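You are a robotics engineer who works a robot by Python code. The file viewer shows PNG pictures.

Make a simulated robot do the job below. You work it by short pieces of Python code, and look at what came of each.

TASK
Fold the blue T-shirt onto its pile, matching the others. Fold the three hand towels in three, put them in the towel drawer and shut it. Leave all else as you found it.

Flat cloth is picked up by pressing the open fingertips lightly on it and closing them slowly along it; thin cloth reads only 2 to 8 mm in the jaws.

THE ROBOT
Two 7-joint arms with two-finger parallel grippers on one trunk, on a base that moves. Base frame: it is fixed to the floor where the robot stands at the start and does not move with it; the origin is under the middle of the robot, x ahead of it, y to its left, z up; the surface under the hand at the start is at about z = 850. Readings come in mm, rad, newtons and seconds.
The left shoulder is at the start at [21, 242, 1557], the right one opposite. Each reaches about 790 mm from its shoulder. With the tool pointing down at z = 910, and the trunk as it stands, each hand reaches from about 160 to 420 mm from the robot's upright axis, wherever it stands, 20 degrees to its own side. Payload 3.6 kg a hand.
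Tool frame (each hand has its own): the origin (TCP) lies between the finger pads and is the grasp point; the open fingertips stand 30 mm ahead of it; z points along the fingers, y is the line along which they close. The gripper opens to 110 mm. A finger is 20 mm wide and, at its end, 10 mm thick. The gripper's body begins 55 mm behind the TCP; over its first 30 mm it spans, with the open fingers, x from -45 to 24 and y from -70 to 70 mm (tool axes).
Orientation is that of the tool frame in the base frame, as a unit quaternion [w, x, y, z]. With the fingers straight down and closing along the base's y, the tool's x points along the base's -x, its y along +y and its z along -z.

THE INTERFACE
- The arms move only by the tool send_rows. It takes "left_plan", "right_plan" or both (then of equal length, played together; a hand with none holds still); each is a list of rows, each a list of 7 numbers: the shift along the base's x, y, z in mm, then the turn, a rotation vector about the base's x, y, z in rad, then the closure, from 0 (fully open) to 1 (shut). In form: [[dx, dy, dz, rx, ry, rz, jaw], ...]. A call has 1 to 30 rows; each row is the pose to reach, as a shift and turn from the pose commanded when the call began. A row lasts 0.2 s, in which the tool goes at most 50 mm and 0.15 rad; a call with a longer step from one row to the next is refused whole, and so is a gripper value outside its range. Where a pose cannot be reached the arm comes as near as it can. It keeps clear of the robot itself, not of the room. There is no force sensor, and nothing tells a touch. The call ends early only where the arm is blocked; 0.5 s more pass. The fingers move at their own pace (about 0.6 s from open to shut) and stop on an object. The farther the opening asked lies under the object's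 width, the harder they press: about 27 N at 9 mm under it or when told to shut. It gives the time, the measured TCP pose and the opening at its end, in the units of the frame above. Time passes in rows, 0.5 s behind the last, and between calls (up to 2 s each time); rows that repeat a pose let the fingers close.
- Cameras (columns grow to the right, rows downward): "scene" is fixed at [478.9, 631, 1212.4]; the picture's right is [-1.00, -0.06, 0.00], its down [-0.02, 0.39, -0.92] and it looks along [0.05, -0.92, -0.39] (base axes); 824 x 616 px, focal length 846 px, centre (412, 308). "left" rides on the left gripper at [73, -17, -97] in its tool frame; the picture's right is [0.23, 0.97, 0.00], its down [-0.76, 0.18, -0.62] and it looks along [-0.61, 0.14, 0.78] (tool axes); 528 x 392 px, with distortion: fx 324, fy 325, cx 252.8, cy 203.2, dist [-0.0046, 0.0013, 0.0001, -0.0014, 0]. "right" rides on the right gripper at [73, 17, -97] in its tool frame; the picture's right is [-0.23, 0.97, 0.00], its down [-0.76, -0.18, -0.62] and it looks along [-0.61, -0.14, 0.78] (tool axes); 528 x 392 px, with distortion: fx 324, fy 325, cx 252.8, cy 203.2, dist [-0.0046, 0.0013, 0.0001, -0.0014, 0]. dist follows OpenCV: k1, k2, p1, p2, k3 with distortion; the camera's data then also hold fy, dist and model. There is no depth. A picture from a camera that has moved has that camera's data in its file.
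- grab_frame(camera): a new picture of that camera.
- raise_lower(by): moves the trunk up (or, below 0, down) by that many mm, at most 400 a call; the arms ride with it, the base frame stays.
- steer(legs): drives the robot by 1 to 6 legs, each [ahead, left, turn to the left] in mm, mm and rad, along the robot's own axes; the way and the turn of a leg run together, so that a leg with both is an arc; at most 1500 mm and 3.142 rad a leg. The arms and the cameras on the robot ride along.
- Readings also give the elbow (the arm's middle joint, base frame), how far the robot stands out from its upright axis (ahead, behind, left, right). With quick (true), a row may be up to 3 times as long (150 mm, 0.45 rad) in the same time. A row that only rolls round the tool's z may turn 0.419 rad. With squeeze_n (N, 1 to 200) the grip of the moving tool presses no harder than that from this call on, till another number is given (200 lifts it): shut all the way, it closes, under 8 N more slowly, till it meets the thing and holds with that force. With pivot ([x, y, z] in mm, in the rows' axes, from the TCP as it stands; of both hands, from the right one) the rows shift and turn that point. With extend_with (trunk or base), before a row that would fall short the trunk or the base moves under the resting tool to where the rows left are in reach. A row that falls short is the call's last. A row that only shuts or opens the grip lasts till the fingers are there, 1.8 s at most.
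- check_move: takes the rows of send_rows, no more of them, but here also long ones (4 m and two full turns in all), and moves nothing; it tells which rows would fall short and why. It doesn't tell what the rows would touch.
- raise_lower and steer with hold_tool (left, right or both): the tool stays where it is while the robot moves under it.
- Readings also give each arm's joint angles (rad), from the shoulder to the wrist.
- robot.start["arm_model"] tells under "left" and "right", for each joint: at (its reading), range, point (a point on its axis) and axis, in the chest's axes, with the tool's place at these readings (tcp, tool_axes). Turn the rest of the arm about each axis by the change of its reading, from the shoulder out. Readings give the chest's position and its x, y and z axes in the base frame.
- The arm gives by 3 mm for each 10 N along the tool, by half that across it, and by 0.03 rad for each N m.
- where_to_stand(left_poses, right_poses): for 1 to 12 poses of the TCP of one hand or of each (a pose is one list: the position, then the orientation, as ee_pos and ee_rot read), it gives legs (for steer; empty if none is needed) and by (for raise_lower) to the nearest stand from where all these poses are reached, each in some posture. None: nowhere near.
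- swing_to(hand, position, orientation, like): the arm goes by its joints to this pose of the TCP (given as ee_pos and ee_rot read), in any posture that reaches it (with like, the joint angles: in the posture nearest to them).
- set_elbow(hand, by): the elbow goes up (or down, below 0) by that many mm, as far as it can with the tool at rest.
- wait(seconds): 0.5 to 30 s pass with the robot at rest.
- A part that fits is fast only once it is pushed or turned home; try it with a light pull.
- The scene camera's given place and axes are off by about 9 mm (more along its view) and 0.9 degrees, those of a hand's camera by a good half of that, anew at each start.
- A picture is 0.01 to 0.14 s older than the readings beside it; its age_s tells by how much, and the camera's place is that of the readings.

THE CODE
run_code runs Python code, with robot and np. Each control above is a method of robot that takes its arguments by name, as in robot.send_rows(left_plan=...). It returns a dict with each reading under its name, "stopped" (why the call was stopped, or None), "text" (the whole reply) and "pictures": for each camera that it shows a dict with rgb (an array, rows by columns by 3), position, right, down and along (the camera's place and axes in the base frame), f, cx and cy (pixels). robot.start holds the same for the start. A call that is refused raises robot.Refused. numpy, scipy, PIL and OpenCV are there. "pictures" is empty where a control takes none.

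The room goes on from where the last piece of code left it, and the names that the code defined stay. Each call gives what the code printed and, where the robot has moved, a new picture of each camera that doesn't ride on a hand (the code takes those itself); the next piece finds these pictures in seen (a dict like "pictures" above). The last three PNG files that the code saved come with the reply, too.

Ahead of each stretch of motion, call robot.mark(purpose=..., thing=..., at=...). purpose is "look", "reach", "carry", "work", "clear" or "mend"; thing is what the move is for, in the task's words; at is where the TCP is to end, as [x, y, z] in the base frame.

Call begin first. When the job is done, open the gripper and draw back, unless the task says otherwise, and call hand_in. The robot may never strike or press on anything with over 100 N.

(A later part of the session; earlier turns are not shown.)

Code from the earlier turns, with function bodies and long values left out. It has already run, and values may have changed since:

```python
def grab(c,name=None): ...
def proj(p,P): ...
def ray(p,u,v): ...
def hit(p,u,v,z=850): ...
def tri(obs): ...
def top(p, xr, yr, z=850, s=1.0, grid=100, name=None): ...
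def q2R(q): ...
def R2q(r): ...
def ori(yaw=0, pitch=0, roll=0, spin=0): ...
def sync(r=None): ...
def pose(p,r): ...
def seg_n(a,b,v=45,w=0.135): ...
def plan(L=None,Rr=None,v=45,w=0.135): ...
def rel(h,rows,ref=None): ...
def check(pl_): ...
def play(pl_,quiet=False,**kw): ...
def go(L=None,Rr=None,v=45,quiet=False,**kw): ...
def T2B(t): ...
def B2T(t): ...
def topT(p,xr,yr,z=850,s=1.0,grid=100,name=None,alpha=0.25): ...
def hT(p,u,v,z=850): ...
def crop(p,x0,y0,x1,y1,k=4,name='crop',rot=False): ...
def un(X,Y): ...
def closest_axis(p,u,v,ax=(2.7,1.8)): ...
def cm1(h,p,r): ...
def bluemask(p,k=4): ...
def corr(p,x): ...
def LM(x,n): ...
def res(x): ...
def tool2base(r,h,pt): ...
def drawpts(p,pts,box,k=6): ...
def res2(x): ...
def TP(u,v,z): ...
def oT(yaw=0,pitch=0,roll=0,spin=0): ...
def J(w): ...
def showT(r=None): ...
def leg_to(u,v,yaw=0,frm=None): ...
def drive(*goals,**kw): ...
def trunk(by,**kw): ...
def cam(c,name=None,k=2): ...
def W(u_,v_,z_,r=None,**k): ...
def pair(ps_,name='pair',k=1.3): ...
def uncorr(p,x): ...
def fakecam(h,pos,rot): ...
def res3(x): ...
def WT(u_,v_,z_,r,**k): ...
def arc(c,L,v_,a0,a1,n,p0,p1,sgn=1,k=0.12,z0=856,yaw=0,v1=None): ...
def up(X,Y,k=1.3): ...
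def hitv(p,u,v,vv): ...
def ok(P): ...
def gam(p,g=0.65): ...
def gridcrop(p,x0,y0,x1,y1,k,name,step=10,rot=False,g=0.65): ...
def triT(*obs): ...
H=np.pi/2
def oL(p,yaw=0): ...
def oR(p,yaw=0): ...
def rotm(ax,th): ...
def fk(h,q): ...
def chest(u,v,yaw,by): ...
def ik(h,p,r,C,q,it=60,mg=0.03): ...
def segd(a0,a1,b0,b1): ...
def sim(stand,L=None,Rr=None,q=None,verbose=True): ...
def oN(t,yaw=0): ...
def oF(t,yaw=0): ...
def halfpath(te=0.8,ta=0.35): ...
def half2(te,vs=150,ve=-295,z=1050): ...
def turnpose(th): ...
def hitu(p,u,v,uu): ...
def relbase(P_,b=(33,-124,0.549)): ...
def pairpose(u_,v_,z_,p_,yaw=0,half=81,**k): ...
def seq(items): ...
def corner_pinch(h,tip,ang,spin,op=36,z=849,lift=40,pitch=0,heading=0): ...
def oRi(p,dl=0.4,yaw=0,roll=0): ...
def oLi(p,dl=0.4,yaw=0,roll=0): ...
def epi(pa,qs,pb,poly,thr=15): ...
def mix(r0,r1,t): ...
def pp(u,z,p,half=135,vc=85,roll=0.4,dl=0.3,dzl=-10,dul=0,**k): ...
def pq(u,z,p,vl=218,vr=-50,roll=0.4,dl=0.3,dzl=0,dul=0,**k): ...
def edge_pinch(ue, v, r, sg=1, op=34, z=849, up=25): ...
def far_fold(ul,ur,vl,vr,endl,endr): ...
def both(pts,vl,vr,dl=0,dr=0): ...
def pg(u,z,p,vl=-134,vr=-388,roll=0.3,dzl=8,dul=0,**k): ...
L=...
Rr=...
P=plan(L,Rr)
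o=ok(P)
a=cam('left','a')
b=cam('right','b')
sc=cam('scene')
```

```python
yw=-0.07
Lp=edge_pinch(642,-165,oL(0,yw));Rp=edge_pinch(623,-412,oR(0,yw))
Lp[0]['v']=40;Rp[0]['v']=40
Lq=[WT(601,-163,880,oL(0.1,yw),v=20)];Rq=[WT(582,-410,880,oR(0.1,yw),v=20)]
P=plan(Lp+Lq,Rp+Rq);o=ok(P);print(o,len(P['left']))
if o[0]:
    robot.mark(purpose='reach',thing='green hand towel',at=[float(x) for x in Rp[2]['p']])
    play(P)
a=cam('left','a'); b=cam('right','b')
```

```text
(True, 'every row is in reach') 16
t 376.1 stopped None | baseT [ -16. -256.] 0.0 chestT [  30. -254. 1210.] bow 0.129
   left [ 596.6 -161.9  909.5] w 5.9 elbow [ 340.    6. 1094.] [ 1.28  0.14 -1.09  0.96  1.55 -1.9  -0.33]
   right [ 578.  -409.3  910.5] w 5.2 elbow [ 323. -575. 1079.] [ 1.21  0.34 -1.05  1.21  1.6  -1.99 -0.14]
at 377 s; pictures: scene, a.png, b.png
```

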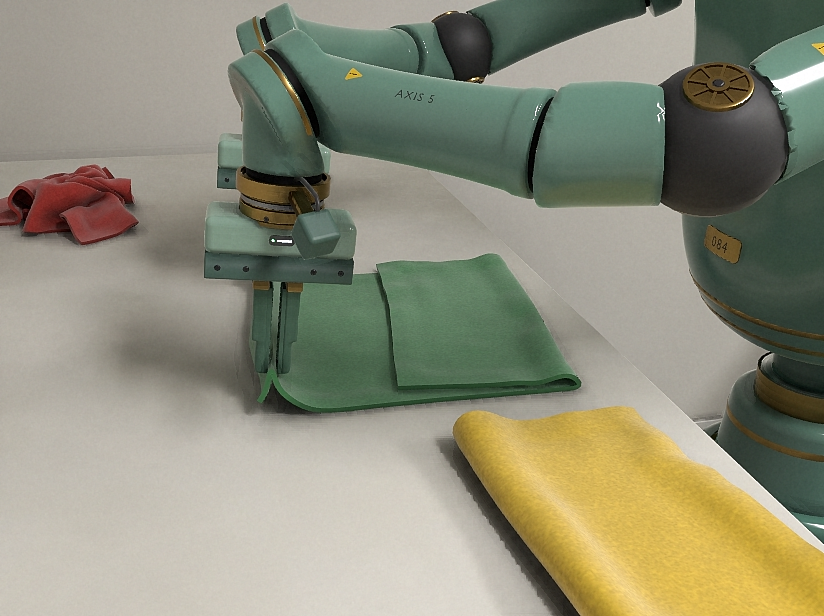

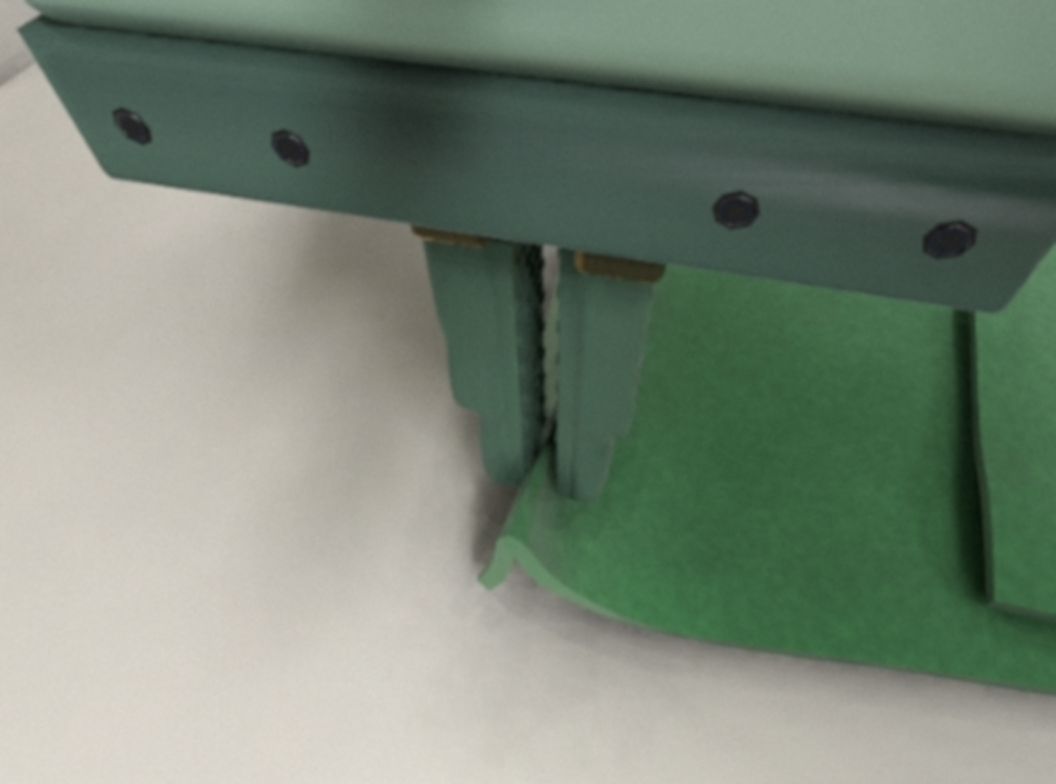

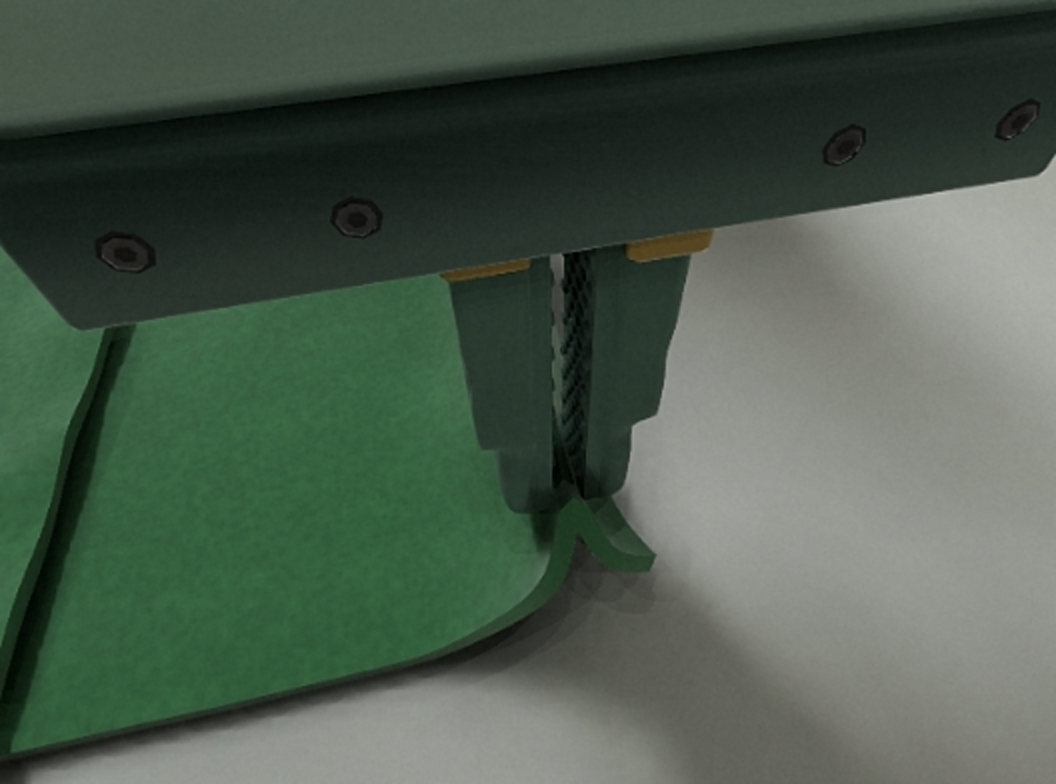

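```python
pts=[(0.15,930,0.25),(0.45,962,0.4),(0.73,955,0.55),(0.9,933,0.68),(1,912,0.75)]
L=[WT(601+t*(398-601),-163+10*t,z,oL(p,yw),v=28) for t,z,p in pts];Rr=[WT(582+t*(356-582),-410+10*t,z+3*np.sin(np.pi*t),oR(p*0.85,yw),v=28) for t,z,p in pts]
P=plan(L,Rr);o=ok(P);print(o,len(P['left']))
if o[0]:
    robot.mark(purpose='work',thing='green hand towel',at=[float(x) for x in Rr[-1]['p']])
    play(P)
a=cam('left','a'); b=cam('right','b')
```

```text
(False, 'right hand would fall short: row 13 (row 13: joint 4 at its end (1 is at the shoulder); short by 17.0 mm and 0.035 rad; the last pose is in reach with the trunk moved by 50.0 mm; with extend_with the robot looks for a place from which the rows are in reach)') 13
at 377 s; pictures: scene, a.png, b.png
```

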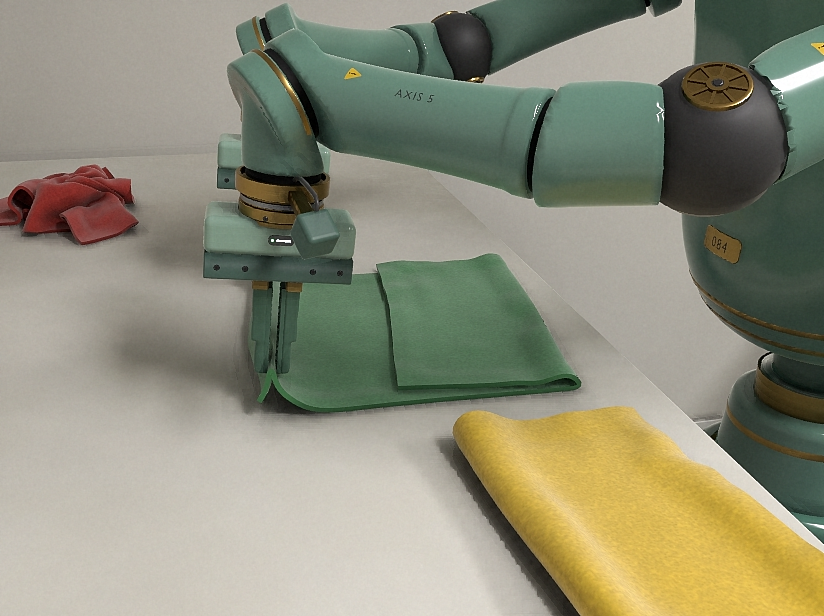

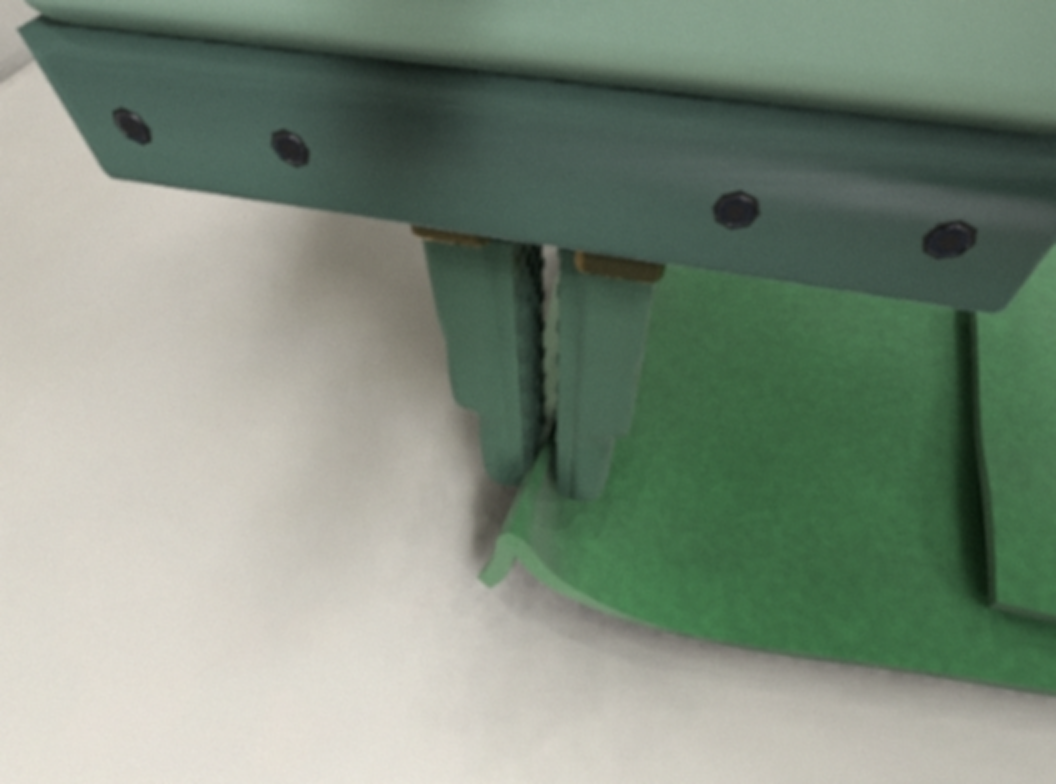

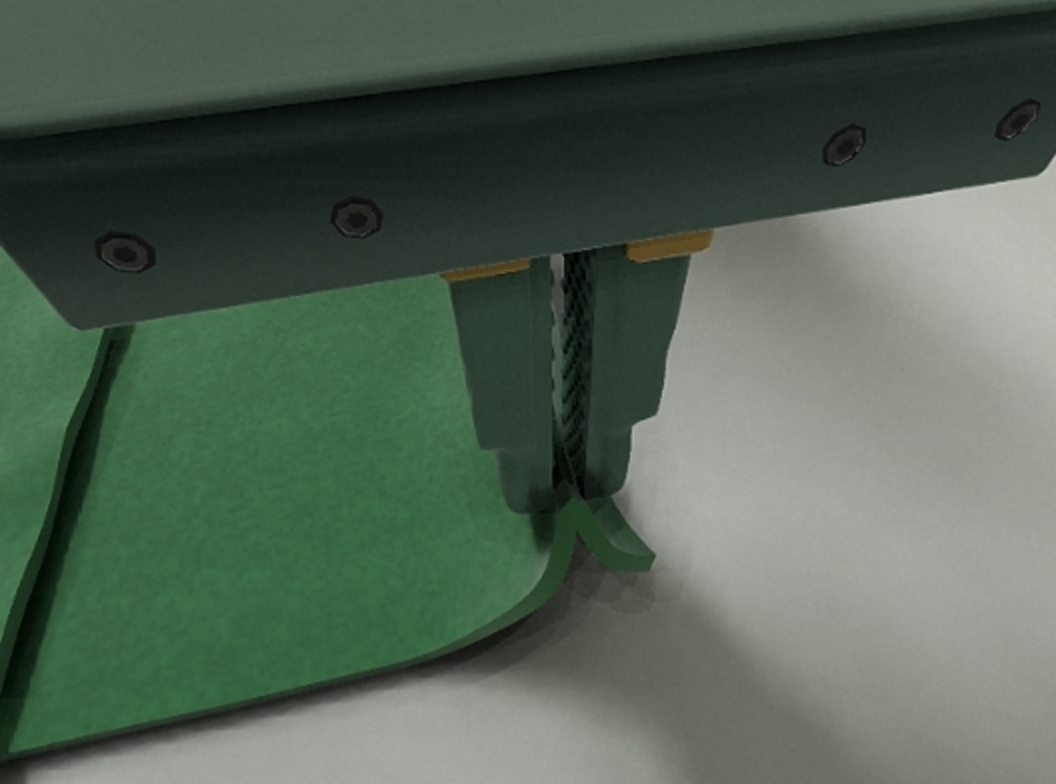

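```python
pts=[(0.15,930,0.25),(0.45,962,0.45),(0.73,955,0.62),(0.9,933,0.76),(1,912,0.85)]
L=[WT(601+t*(398-601),-163+10*t,z,oL(p,yw),v=28) for t,z,p in pts];Rr=[WT(582+t*(356-582),-410+10*t,z+3*np.sin(np.pi*t),oR(p,yw),v=28) for t,z,p in pts]
P=plan(L,Rr);print(ok(P))
robot.mark(purpose='work',thing='green hand towel',at=[float(x) for x in Rr[-1]['p']])
play(P,extend_with='trunk')
a=cam('left','a'); b=cam('right','b')
```

```text
(False, 'right hand would fall short: row 11, 12, 13 (row 11: joint 4 at its end (1 is at the shoulder); short by 13.0 mm and 0.035 rad; the last pose is in reach with the trunk moved by 50.0 mm; with extend_with the robot looks for a place from which the rows are in reach)')
t 381.8 stopped None | baseT [ -16. -256.] 0.0 chestT [  16. -254. 1260.] bow 0.091
   left [ 374.1 -151.   932.4] w 5.9 elbow [ 218.  148. 1061.] [ 0.84  0.63 -1.54  2.26  0.54 -1.92  0.54]
   right [ 331.8 -397.8  932.1] w 5.0 elbow [ 199. -677. 1062.] [ 0.79  0.71 -1.62  2.4   0.57 -2.16  0.82]
at 382 s; pictures: scene, a.png, b.png
```

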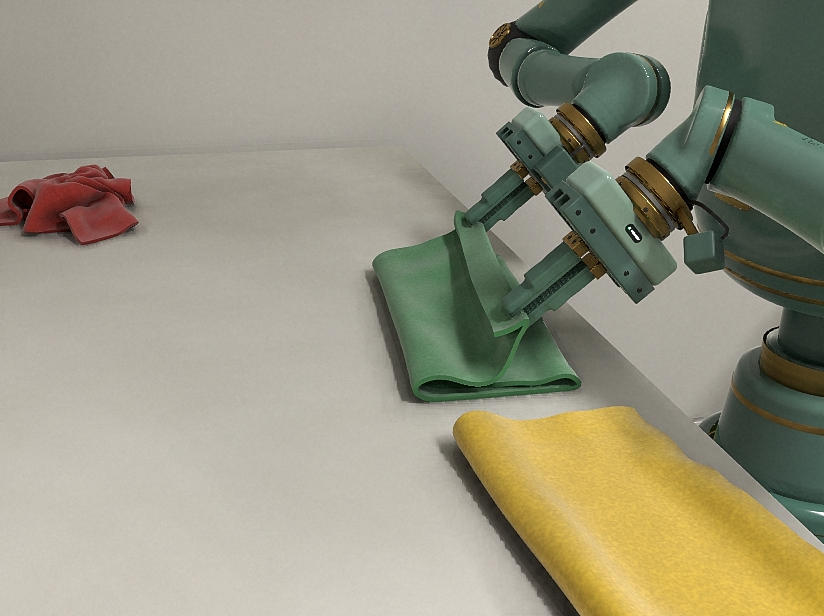

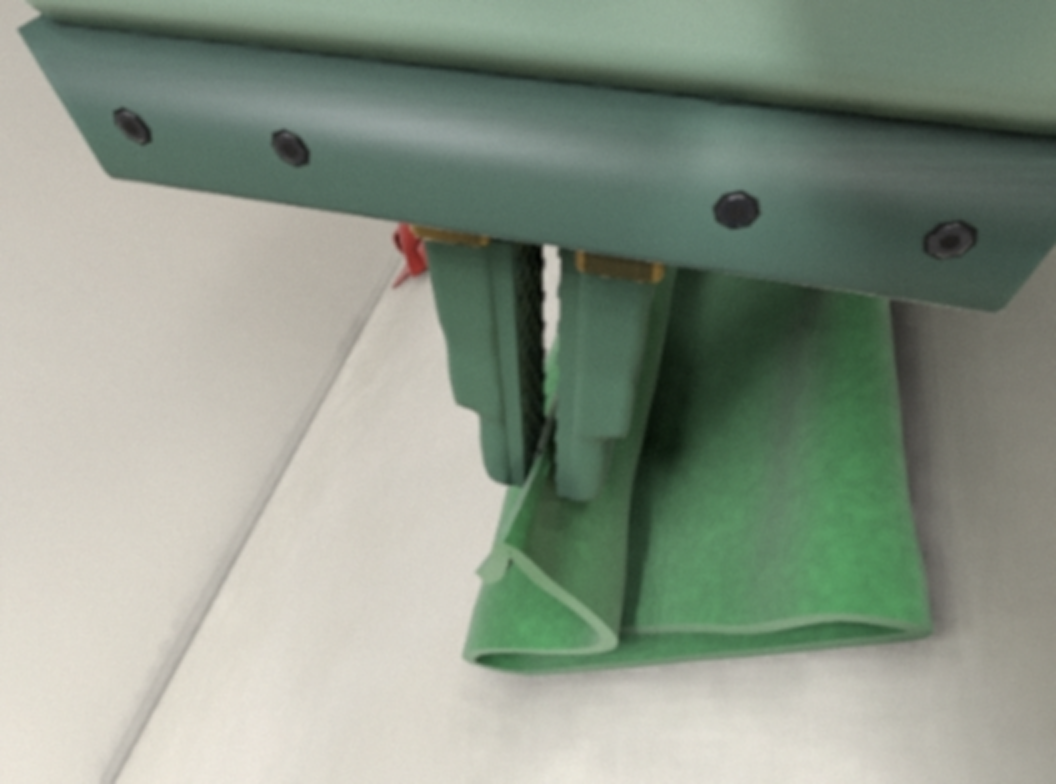

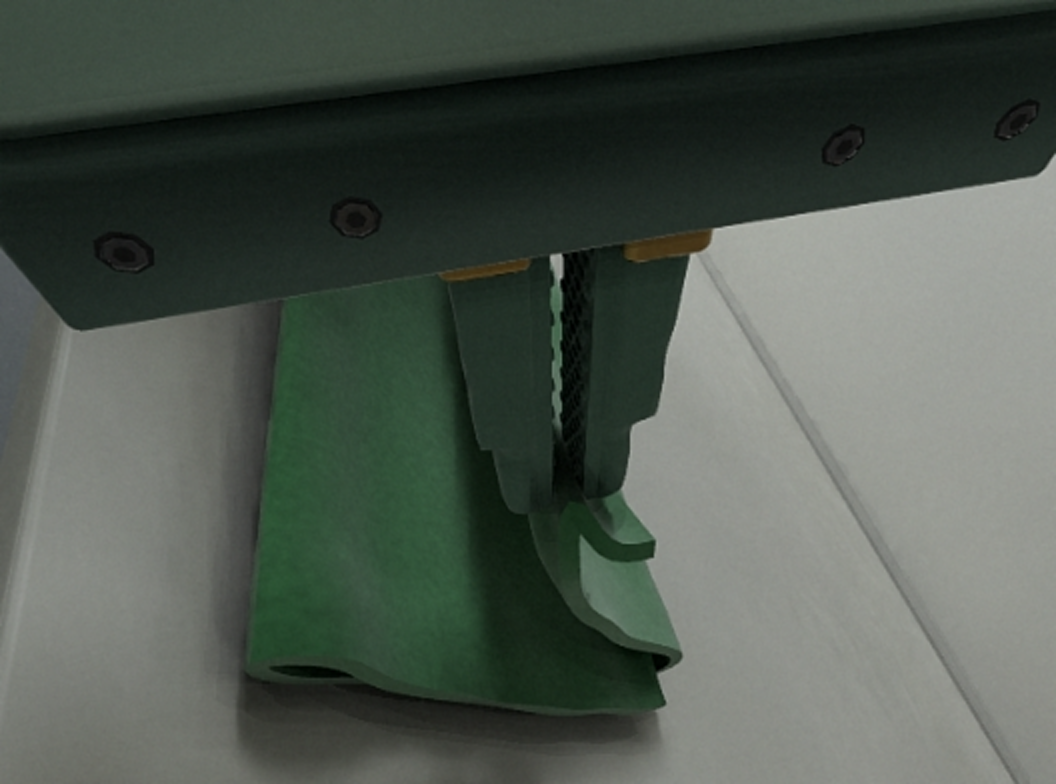

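```python
sc=cam('scene');gridcrop(sc,360,190,600,420,5,'gs',20,g=0.55)
print([hitv(sc,*q,-132).tolist() for q in [(412,390),(425,378),(460,382),(490,383),(505,368),(516,345),(527,321),(495,334),(580,383)]])
print([hitv(sc,*q,-422).tolist() for q in [(373,262),(420,245),(455,230),(457,213)]])
```

```text
[[490.0, -132.0, 867.0], [479.0, -132.0, 876.0], [448.0, -132.0, 869.0], [422.0, -132.0, 864.0], [409.0, -132.0, 877.0], [401.0, -132.0, 898.0], [392.0, -132.0, 919.0], [420.0, -132.0, 910.0], [339.0, -132.0, 854.0]]
[[462.0, -422.0, 870.0], [408.0, -422.0, 886.0], [366.0, -422.0, 900.0], [364.0, -422.0, 921.0]]
at 382 s; pictures: gs.png
```

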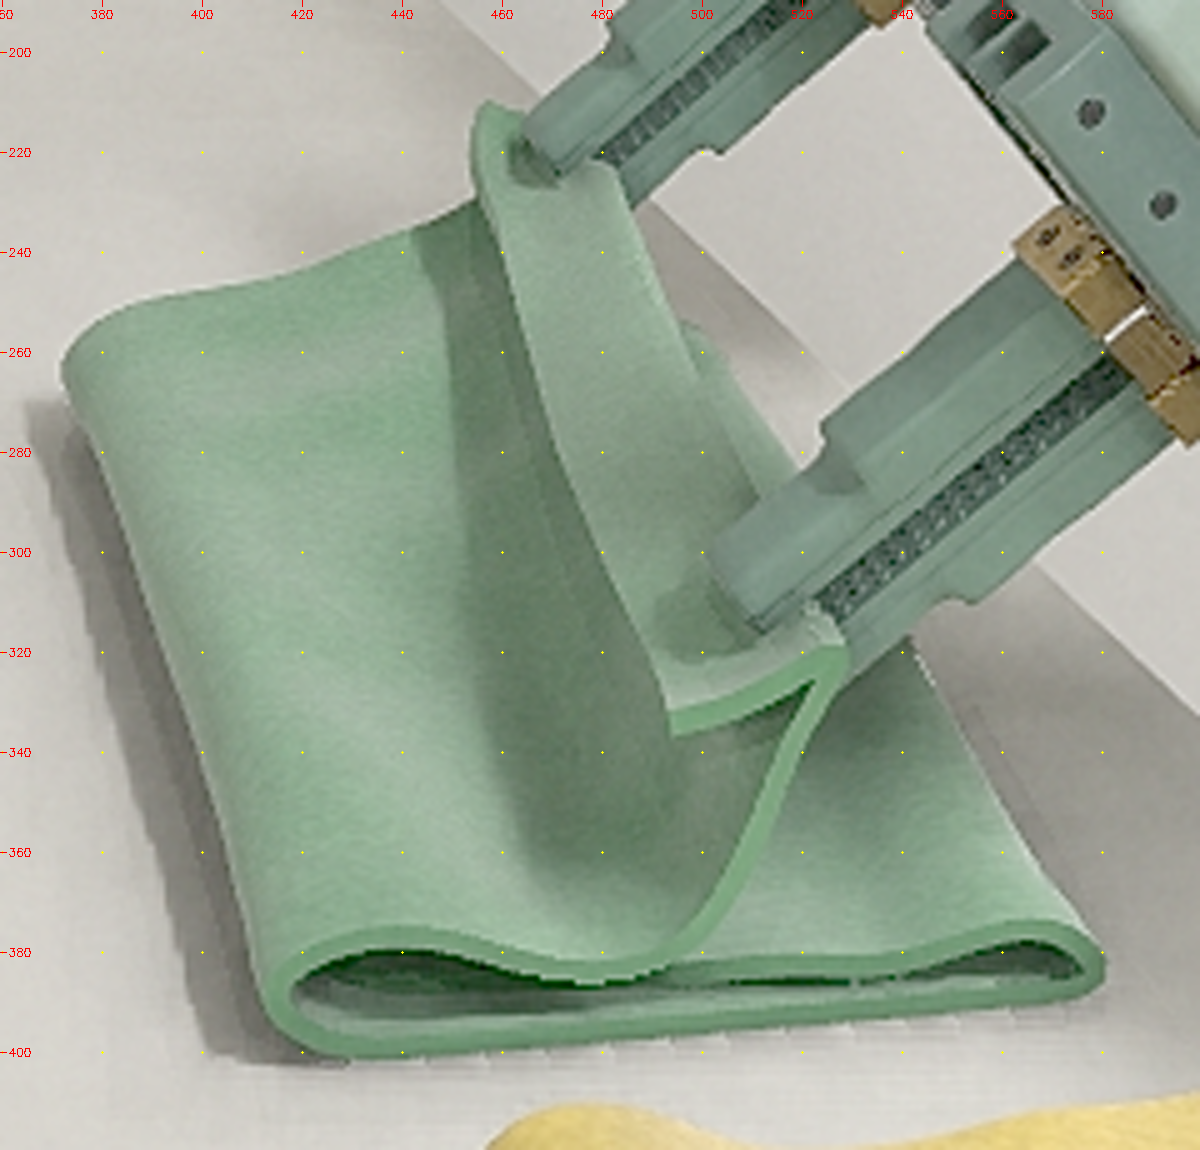

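```python
L=[WT(380,-153,899,oL(0.85,yw),v=9),WT(374,-153,897,oL(0.85,yw),j=J(30),n=2),WT(366,-153,912,oL(0.7,yw),j=J(34),v=15),WT(375,-170,970,oL(0.35,yw),j=J(34),v=25)]
Rr=[WT(345,-400,899,oR(0.85,yw),v=9),WT(340,-400,897,oR(0.83,yw),j=J(30),n=2),WT(334,-400,912,oR(0.65,yw),j=J(34),v=15),WT(352,-410,970,oR(0.3,yw),j=J(34),v=25)]
P=plan(L,Rr);o=ok(P);print(o)
if o[0]:
    robot.mark(purpose='clear',thing='green hand towel',at=[float(x) for x in Rr[-1]['p']])
    play(P)
a=cam('left','a'); b=cam('right','b')
```

```text
(True, 'every row is in reach')
t 384.5 stopped None | baseT [ -16. -256.] 0.0 chestT [  16. -254. 1260.] bow 0.09
   left [ 364.3 -168.8  999.3] w 34.4 elbow [ 271.  112. 1094.] [ 1.02  0.49 -1.22  2.24  1.65 -2.37  0.7 ]
   right [ 341.7 -409.3  999.2] w 33.7 elbow [ 245. -685. 1123.] [ 1.05  0.74 -1.24  2.38  1.71 -2.28  0.78]
at 384 s; pictures: scene, a.png, b.png
```

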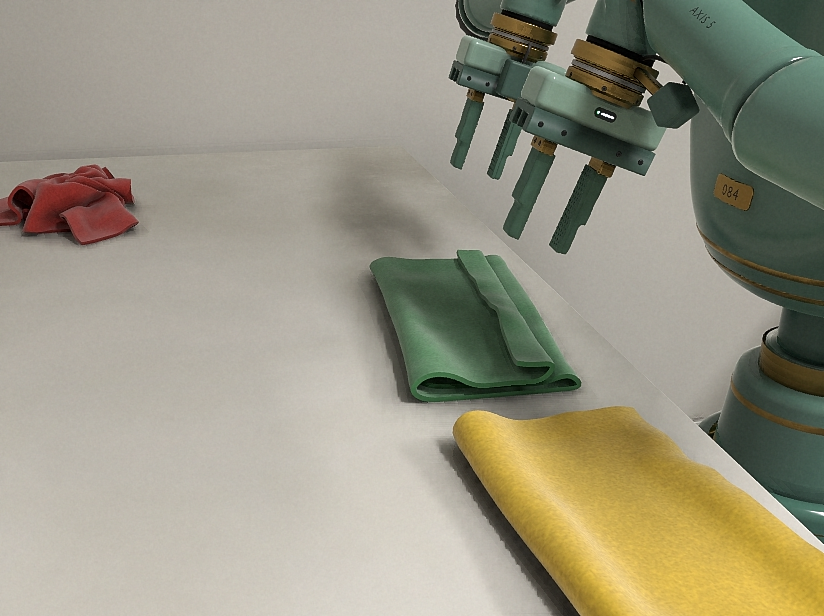

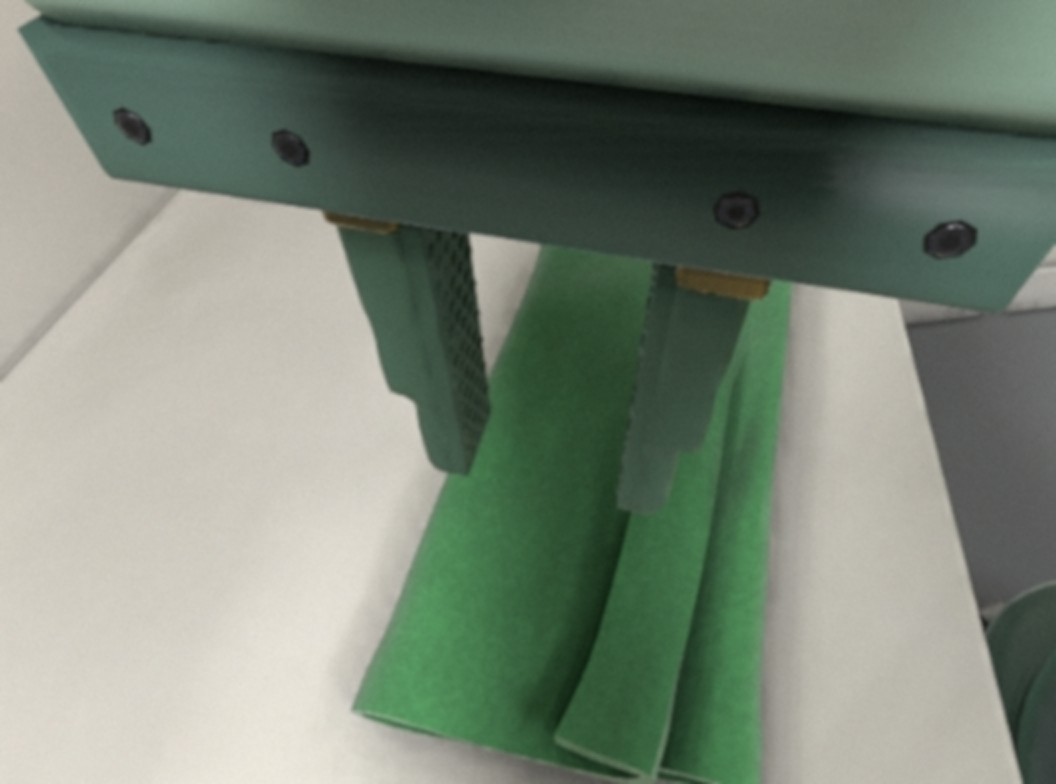

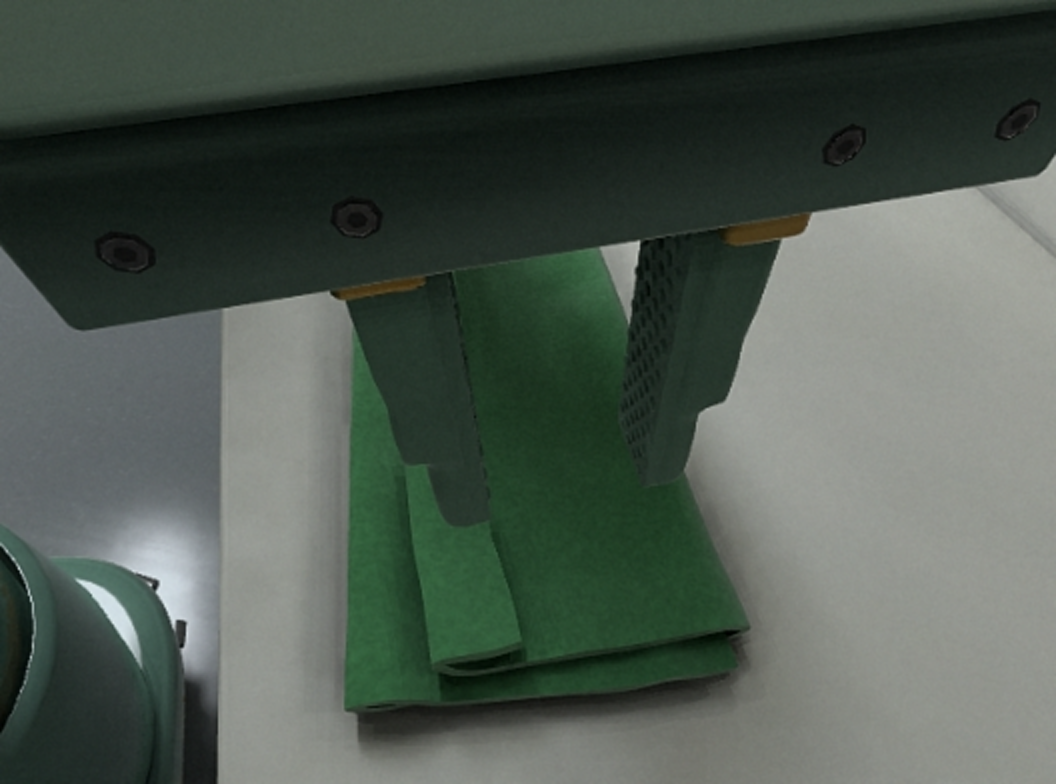

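```python
sc=cam('scene');gridcrop(sc,360,230,600,420,5,'gs',20,g=0.55)
print('L lip',triT((a,*un(556,740)),(sc,515,363)),'hinge',triT((a,*un(659,772)),(sc,553,370)))
print('R lip',triT((b,*un(521,645)),(sc,458,252)),'hinge',triT((b,*un(432,665)),(sc,483,255)))
print([hitv(sc,*q,-128).tolist() for q in [(515,363),(553,370),(515,383),(480,383)]])
```

```text
L lip (array([ 397., -131.,  879.]), [[4.5, 4.6], [3.9, 2.2]]) hinge (array([ 366., -126.,  872.]), [[3.6, 3.3], [2.9, 1.2]])
R lip (array([ 363., -418.,  875.]), [[-0.3, -0.0], [0.2, 0.0]]) hinge (array([ 333., -416.,  869.]), [[-0.4, -0.1], [0.2, 0.0]])
[[402.0, -128.0, 883.0], [367.0, -128.0, 872.0], [401.0, -128.0, 864.0], [432.0, -128.0, 868.0]]
at 384 s; pictures: gs.png
```

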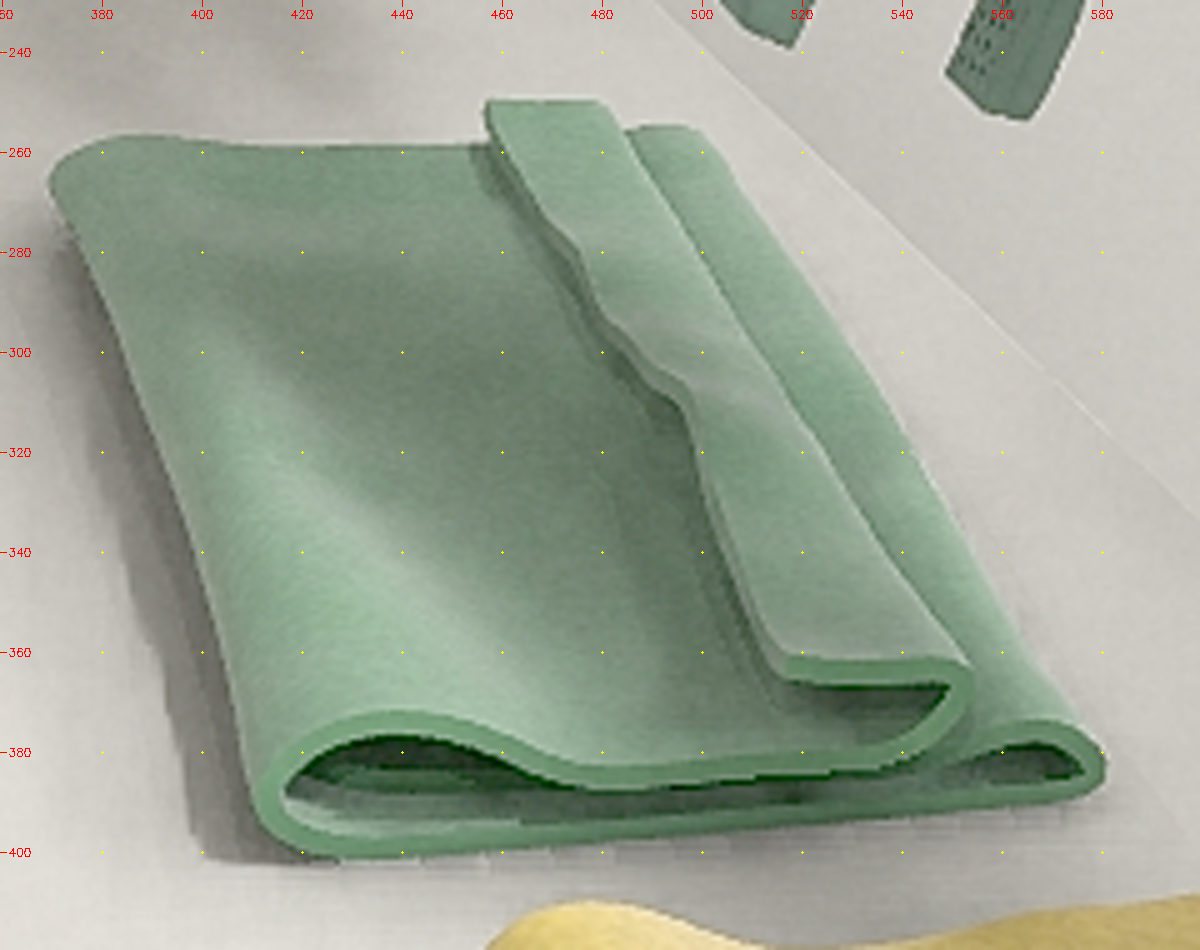

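```python
def stroke(mk,ue,v,ze,yaw=0,op=44,p=-0.5,zf=867):
    off=np.array([-op/2*np.cos(p),op/2*abs(np.sin(p))]);zc=max(zf,ze-11)
    C=[(ue+20,zc+25,p,30),(ue+14,zc,p,14),(ue-3,zc,p,9),(ue-12,zc+10,p,8),(ue-24,zc+16,p,8),(ue-41,zc+17,p,10),(ue-64,zc+14,p,12),(ue-62,zc+60,p+0.2,25)]
    return [WT(u_+off[0],v+(u_-ue)*np.tan(yaw),z_+off[1],mk(p_,yaw),j=J(op),v=s_) for u_,z_,p_,s_ in C]
L=stroke(oL,398,-144,880,yw);Rr=stroke(oR,364,-406,875,yw)
P=plan(L,Rr);o=ok(P);print(o,len(P['left']))
if o[0]:
    robot.mark(purpose='mend',thing='green hand towel',at=[float(x) for x in Rr[-2]['p']])
    play(P)
a=cam('left','a'); b=cam('right','b')
```

```text
(True, 'every row is in reach') 21
t 389.3 stopped None | baseT [ -16. -256.] 0.0 chestT [  16. -254. 1259.] bow 0.091
   left [ 324.1 -139.9  969.1] w 43.6 elbow [ 279.  126. 1118.] [ 1.11  0.55 -1.28  1.96  2.26 -2.29  0.56]
   right [ 290.4 -402.   966.6] w 43.7 elbow [ 253. -679. 1124.] [ 1.08  0.71 -1.29  2.14  2.2  -2.17  0.64]
at 389 s; pictures: scene, a.png, b.png
```

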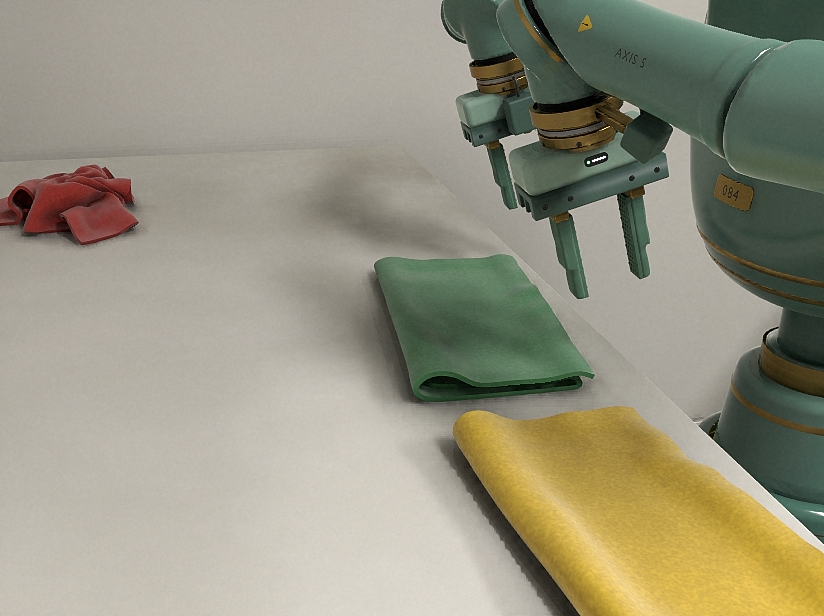

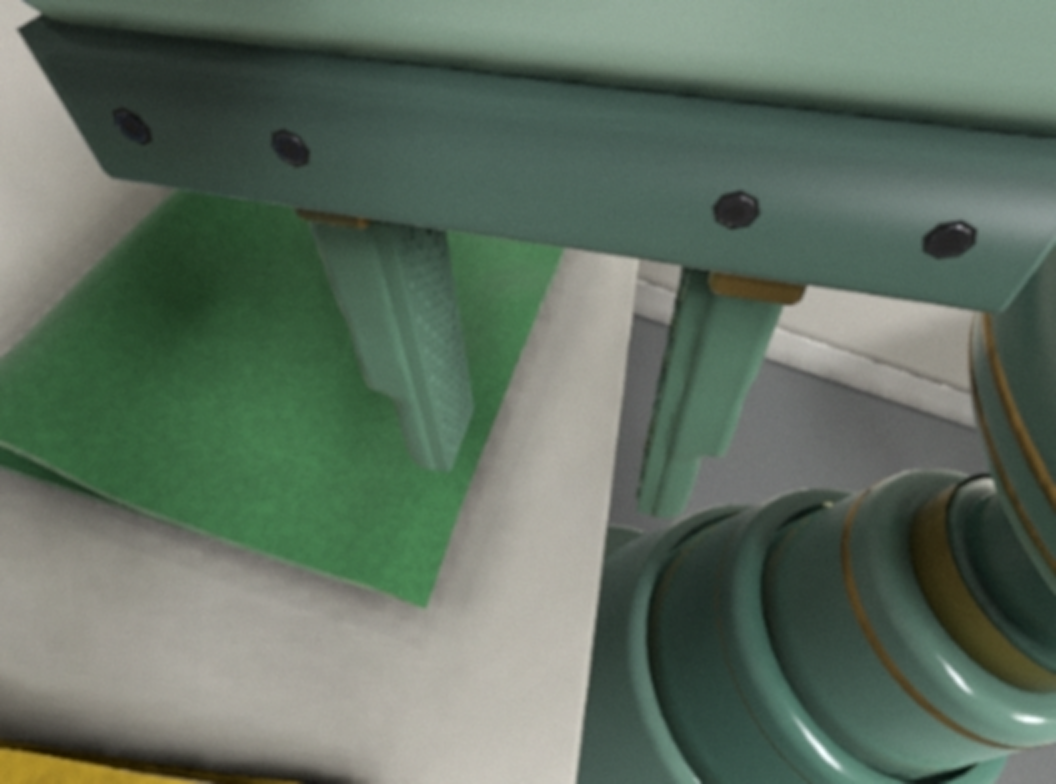

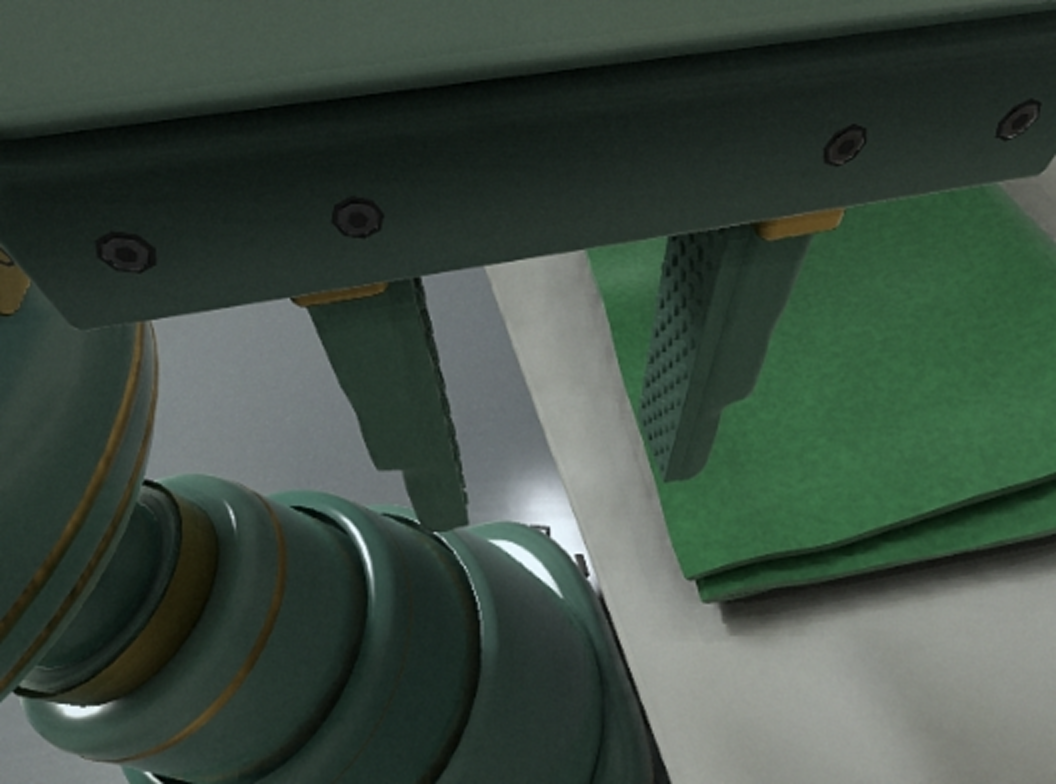

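```python
sc=cam('scene')
print([hT(sc,*q,z).tolist() for q,z in [((81,243),853),((100,240),853),((120,233),853),((138,222),858),((72,232),858),((65,218),870),((23,231),853)]])
print('green',hT(sc,414,390,866),hT(sc,593,376,866),hT(sc,374,266,866),hT(sc,512,257,866))
for stn in [(80,-480,0,-350),(80,-560,0,-350),(85,-500,0,-400),(60,-500,0,-450)]:
    for pit in (0,0.3):
        q,e=sim(stn,None,[WT(600,-700,950,oT(0,0.1,0,0)),WT(785,-640,849,oT(0,pit,0,-0.3))],verbose=False);print(stn,pit,round(e),q['right'].round(1))
```

```text
[[796.2, -614.5, 853.0], [774.1, -621.0, 853.0], [751.2, -643.8, 853.0], [729.3, -669.8, 858.0], [809.4, -646.4, 858.0], [818.7, -670.1, 870.0], [874.0, -680.7, 853.0]]
green [ 487.9 -132.6  866. ] [ 333.4 -120.3  866. ] [ 462.  -418.7  866. ] [ 299.5 -410.4  866. ]
(80, -480, 0, -350) 0 86 [ 1.2  0.2 -0.8  0.8  1.3 -1.9  1.3]
(80, -480, 0, -350) 0.3 0 [ 1.3  0.1 -1.1  0.5  1.3 -1.4  1.1]
(80, -560, 0, -350) 0 96 [ 1.2  0.  -0.8  0.8  1.3 -1.8  1.4]
(80, -560, 0, -350) 0.3 9 [ 1.4 -0.2 -1.2  0.2  1.3 -1.3  1.1]
(85, -500, 0, -400) 0 42 [ 1.4  0.1 -1.   0.6  1.6 -1.9  1.3]
(85, -500, 0, -400) 0.3 1 [ 1.4  0.2 -1.2  0.9  1.4 -1.6  1.4]
(60, -500, 0, -450) 0 41 [ 1.6  0.1 -1.1  0.6  1.7 -2.   1.4]
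(60, -500, 0, -450) 0.3 0 [ 1.6  0.2 -1.2  0.9  1.5 -1.7  1.4]
at 389 s; pictures: none, as the robot has not moved
```

```python
gridcrop(sc,660,100,824,616,2,'gs',20,g=0.7)
print([hitv(sc,*q,-256).tolist() for q in [(697,100),(691,180),(697,230),(715,270),(745,295),(779,312),(762,335),(760,352),(735,365),(720,410),(712,440)]])
```

```text
[[184.0, -256.0, 1069.0], [178.0, -256.0, 992.0], [164.0, -256.0, 939.0], [136.0, -256.0, 894.0], [94.0, -256.0, 862.0], [48.0, -256.0, 837.0], [64.0, -256.0, 811.0], [62.0, -256.0, 790.0], [91.0, -256.0, 777.0], [100.0, -256.0, 721.0], [104.0, -256.0, 682.0]]
at 389 s; pictures: gs.png
```

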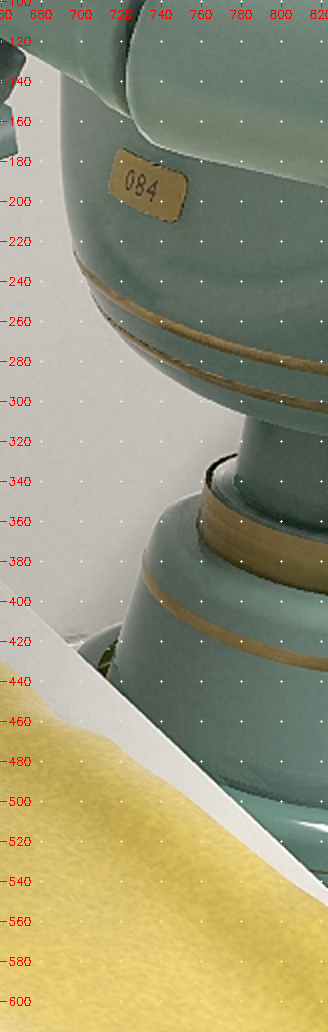

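```python
robot.mark(purpose='reach',thing='red hand towel',at=[float(x) for x in TP(745,-660,985)])
drive((86,-490,0))
Rr=[WT(540,-650,1000,oT(0,0,0,0.7),j=J(36)),WT(735,-660,1005,oT(0,0.25,0,-0.3),j=J(36))]
L=[WT(460,-340,1020,oL(0),j=J(40)),WT(500,-320,1100,oL(0.35),j=J(40))]
P=plan(L,Rr);o=ok(P);print(o)
if o[0]:
    play(P);trunk(-50)
a=cam('left','a'); b=cam('right','b')
```

```text
t 391.4 stopped None | baseT [  84. -489.] 0.004 chestT [ 117. -489. 1259.] bow 0.091
   left [ 425.1 -374.6  969.2] w 43.6 elbow [ 380. -108. 1118.] [ 1.11  0.55 -1.28  1.96  2.26 -2.29  0.56]
   right [ 390.9 -636.7  966.4] w 43.7 elbow [ 353. -912. 1124.] [ 1.08  0.71 -1.29  2.14  2.2  -2.17  0.64]
(True, 'every row is in reach')
t 395.0 stopped None | baseT [  84. -488.] 0.004 chestT [ 117. -488. 1260.] bow 0.09
   left [ 488.8 -318.8 1128.2] w 40.7 elbow [ 376.  -48. 1215.] [ 1.43  0.76 -1.13  2.29  2.14 -2.34  0.69]
   right [ 727.1 -659.2 1034.3] w 35.8 elbow [ 432. -809. 1195.] [ 1.42  0.35 -1.21  1.04  1.64 -1.79  1.5 ]
t 396.2 stopped None | baseT [  84. -488.] 0.004 chestT [ 130. -487. 1210.] bow 0.128
   left [ 488.9 -318.6 1078.5] w 40.7 elbow [ 377.  -33. 1243.] [ 1.85  0.84 -1.54  2.34  2.02 -1.92  0.55]
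   right [ 727.6 -658.4  985.3] w 35.8 elbow [ 439. -810. 1119.] [ 1.35  0.34 -1.02  1.14  1.57 -1.95  1.56]
at 396 s; pictures: scene, a.png, b.png
```

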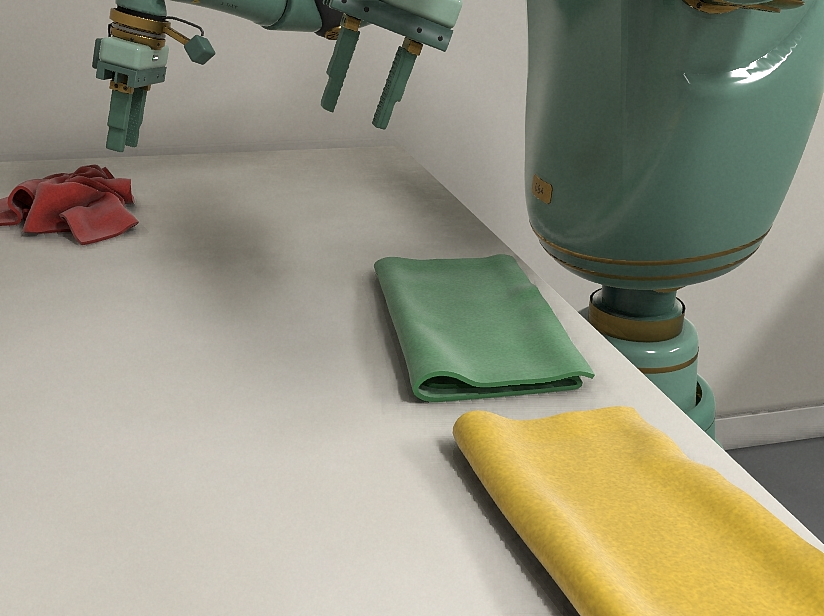

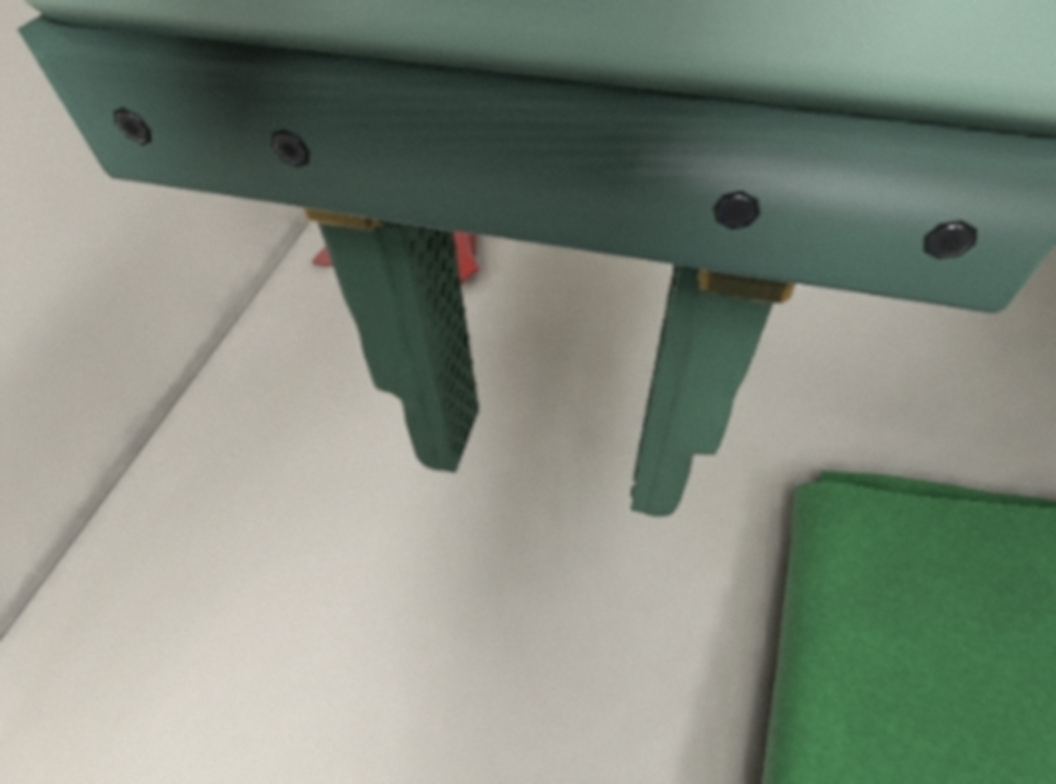

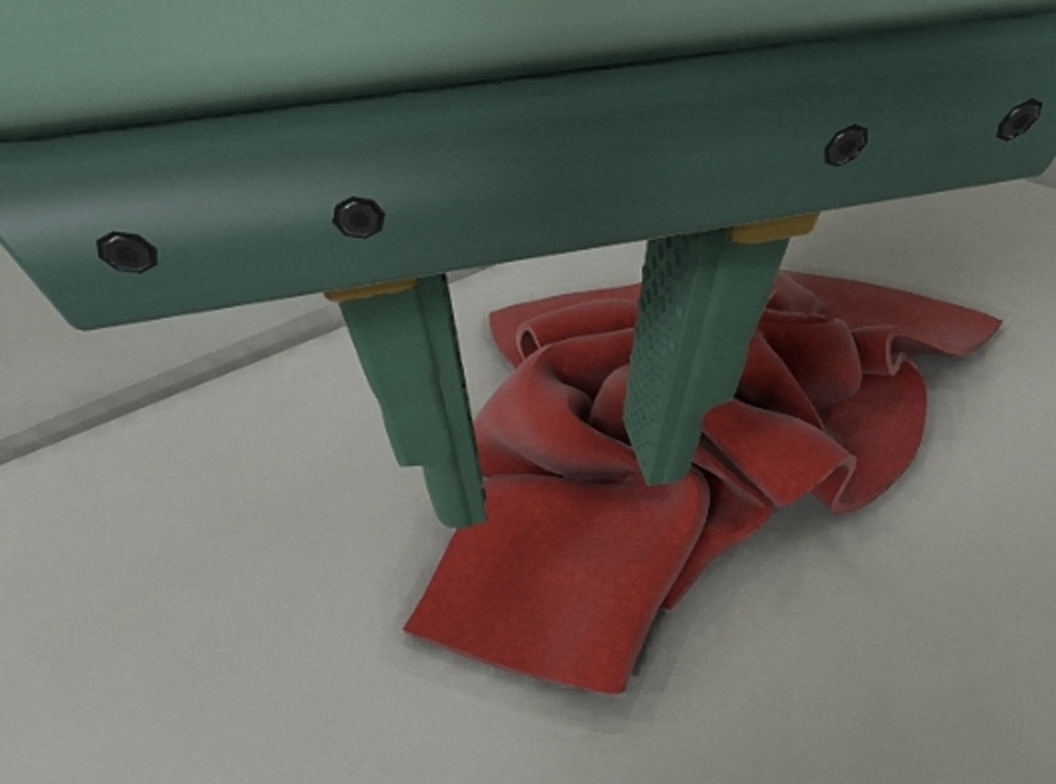

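```python
sc=cam('scene')
print(triT((b,*un(403,629)),(sc,81,243)),hT(b,*un(403,629),853))
print('fold',triT((b,*un(624,691)),(sc,138,222)))
print('far edge');epi(b,[un(*q) for q in [(425,590),(445,550),(455,530)]],sc,[(81,243),(72,230),(67,220),(60,215)],8)
topT(gam(b,0.55),(680,1020),(-960,-580),855,2.8,50,'top');gridcrop(sc,0,150,150,255,7,'gs2',10,g=0.5);
```

```text
(array([ 794., -606.,  855.]), [[0.6, 1.7], [1.0, 0.5]]) [ 793.6 -605.8  853. ]
fold (array([ 727., -662.,  860.]), [[1.1, 2.1], [1.1, 0.3]])
far edge
[315.  96.] [(0.1, [800.0, -619.0, 859.0], [77.0, 238.0])]
[305. 116.] [(0.0, [807.0, -632.0, 866.0], [72.0, 229.0])]
[300. 126.] [(0.0, [810.0, -639.0, 870.0], [69.0, 224.0])]
at 396 s; pictures: top.png, gs2.png
```

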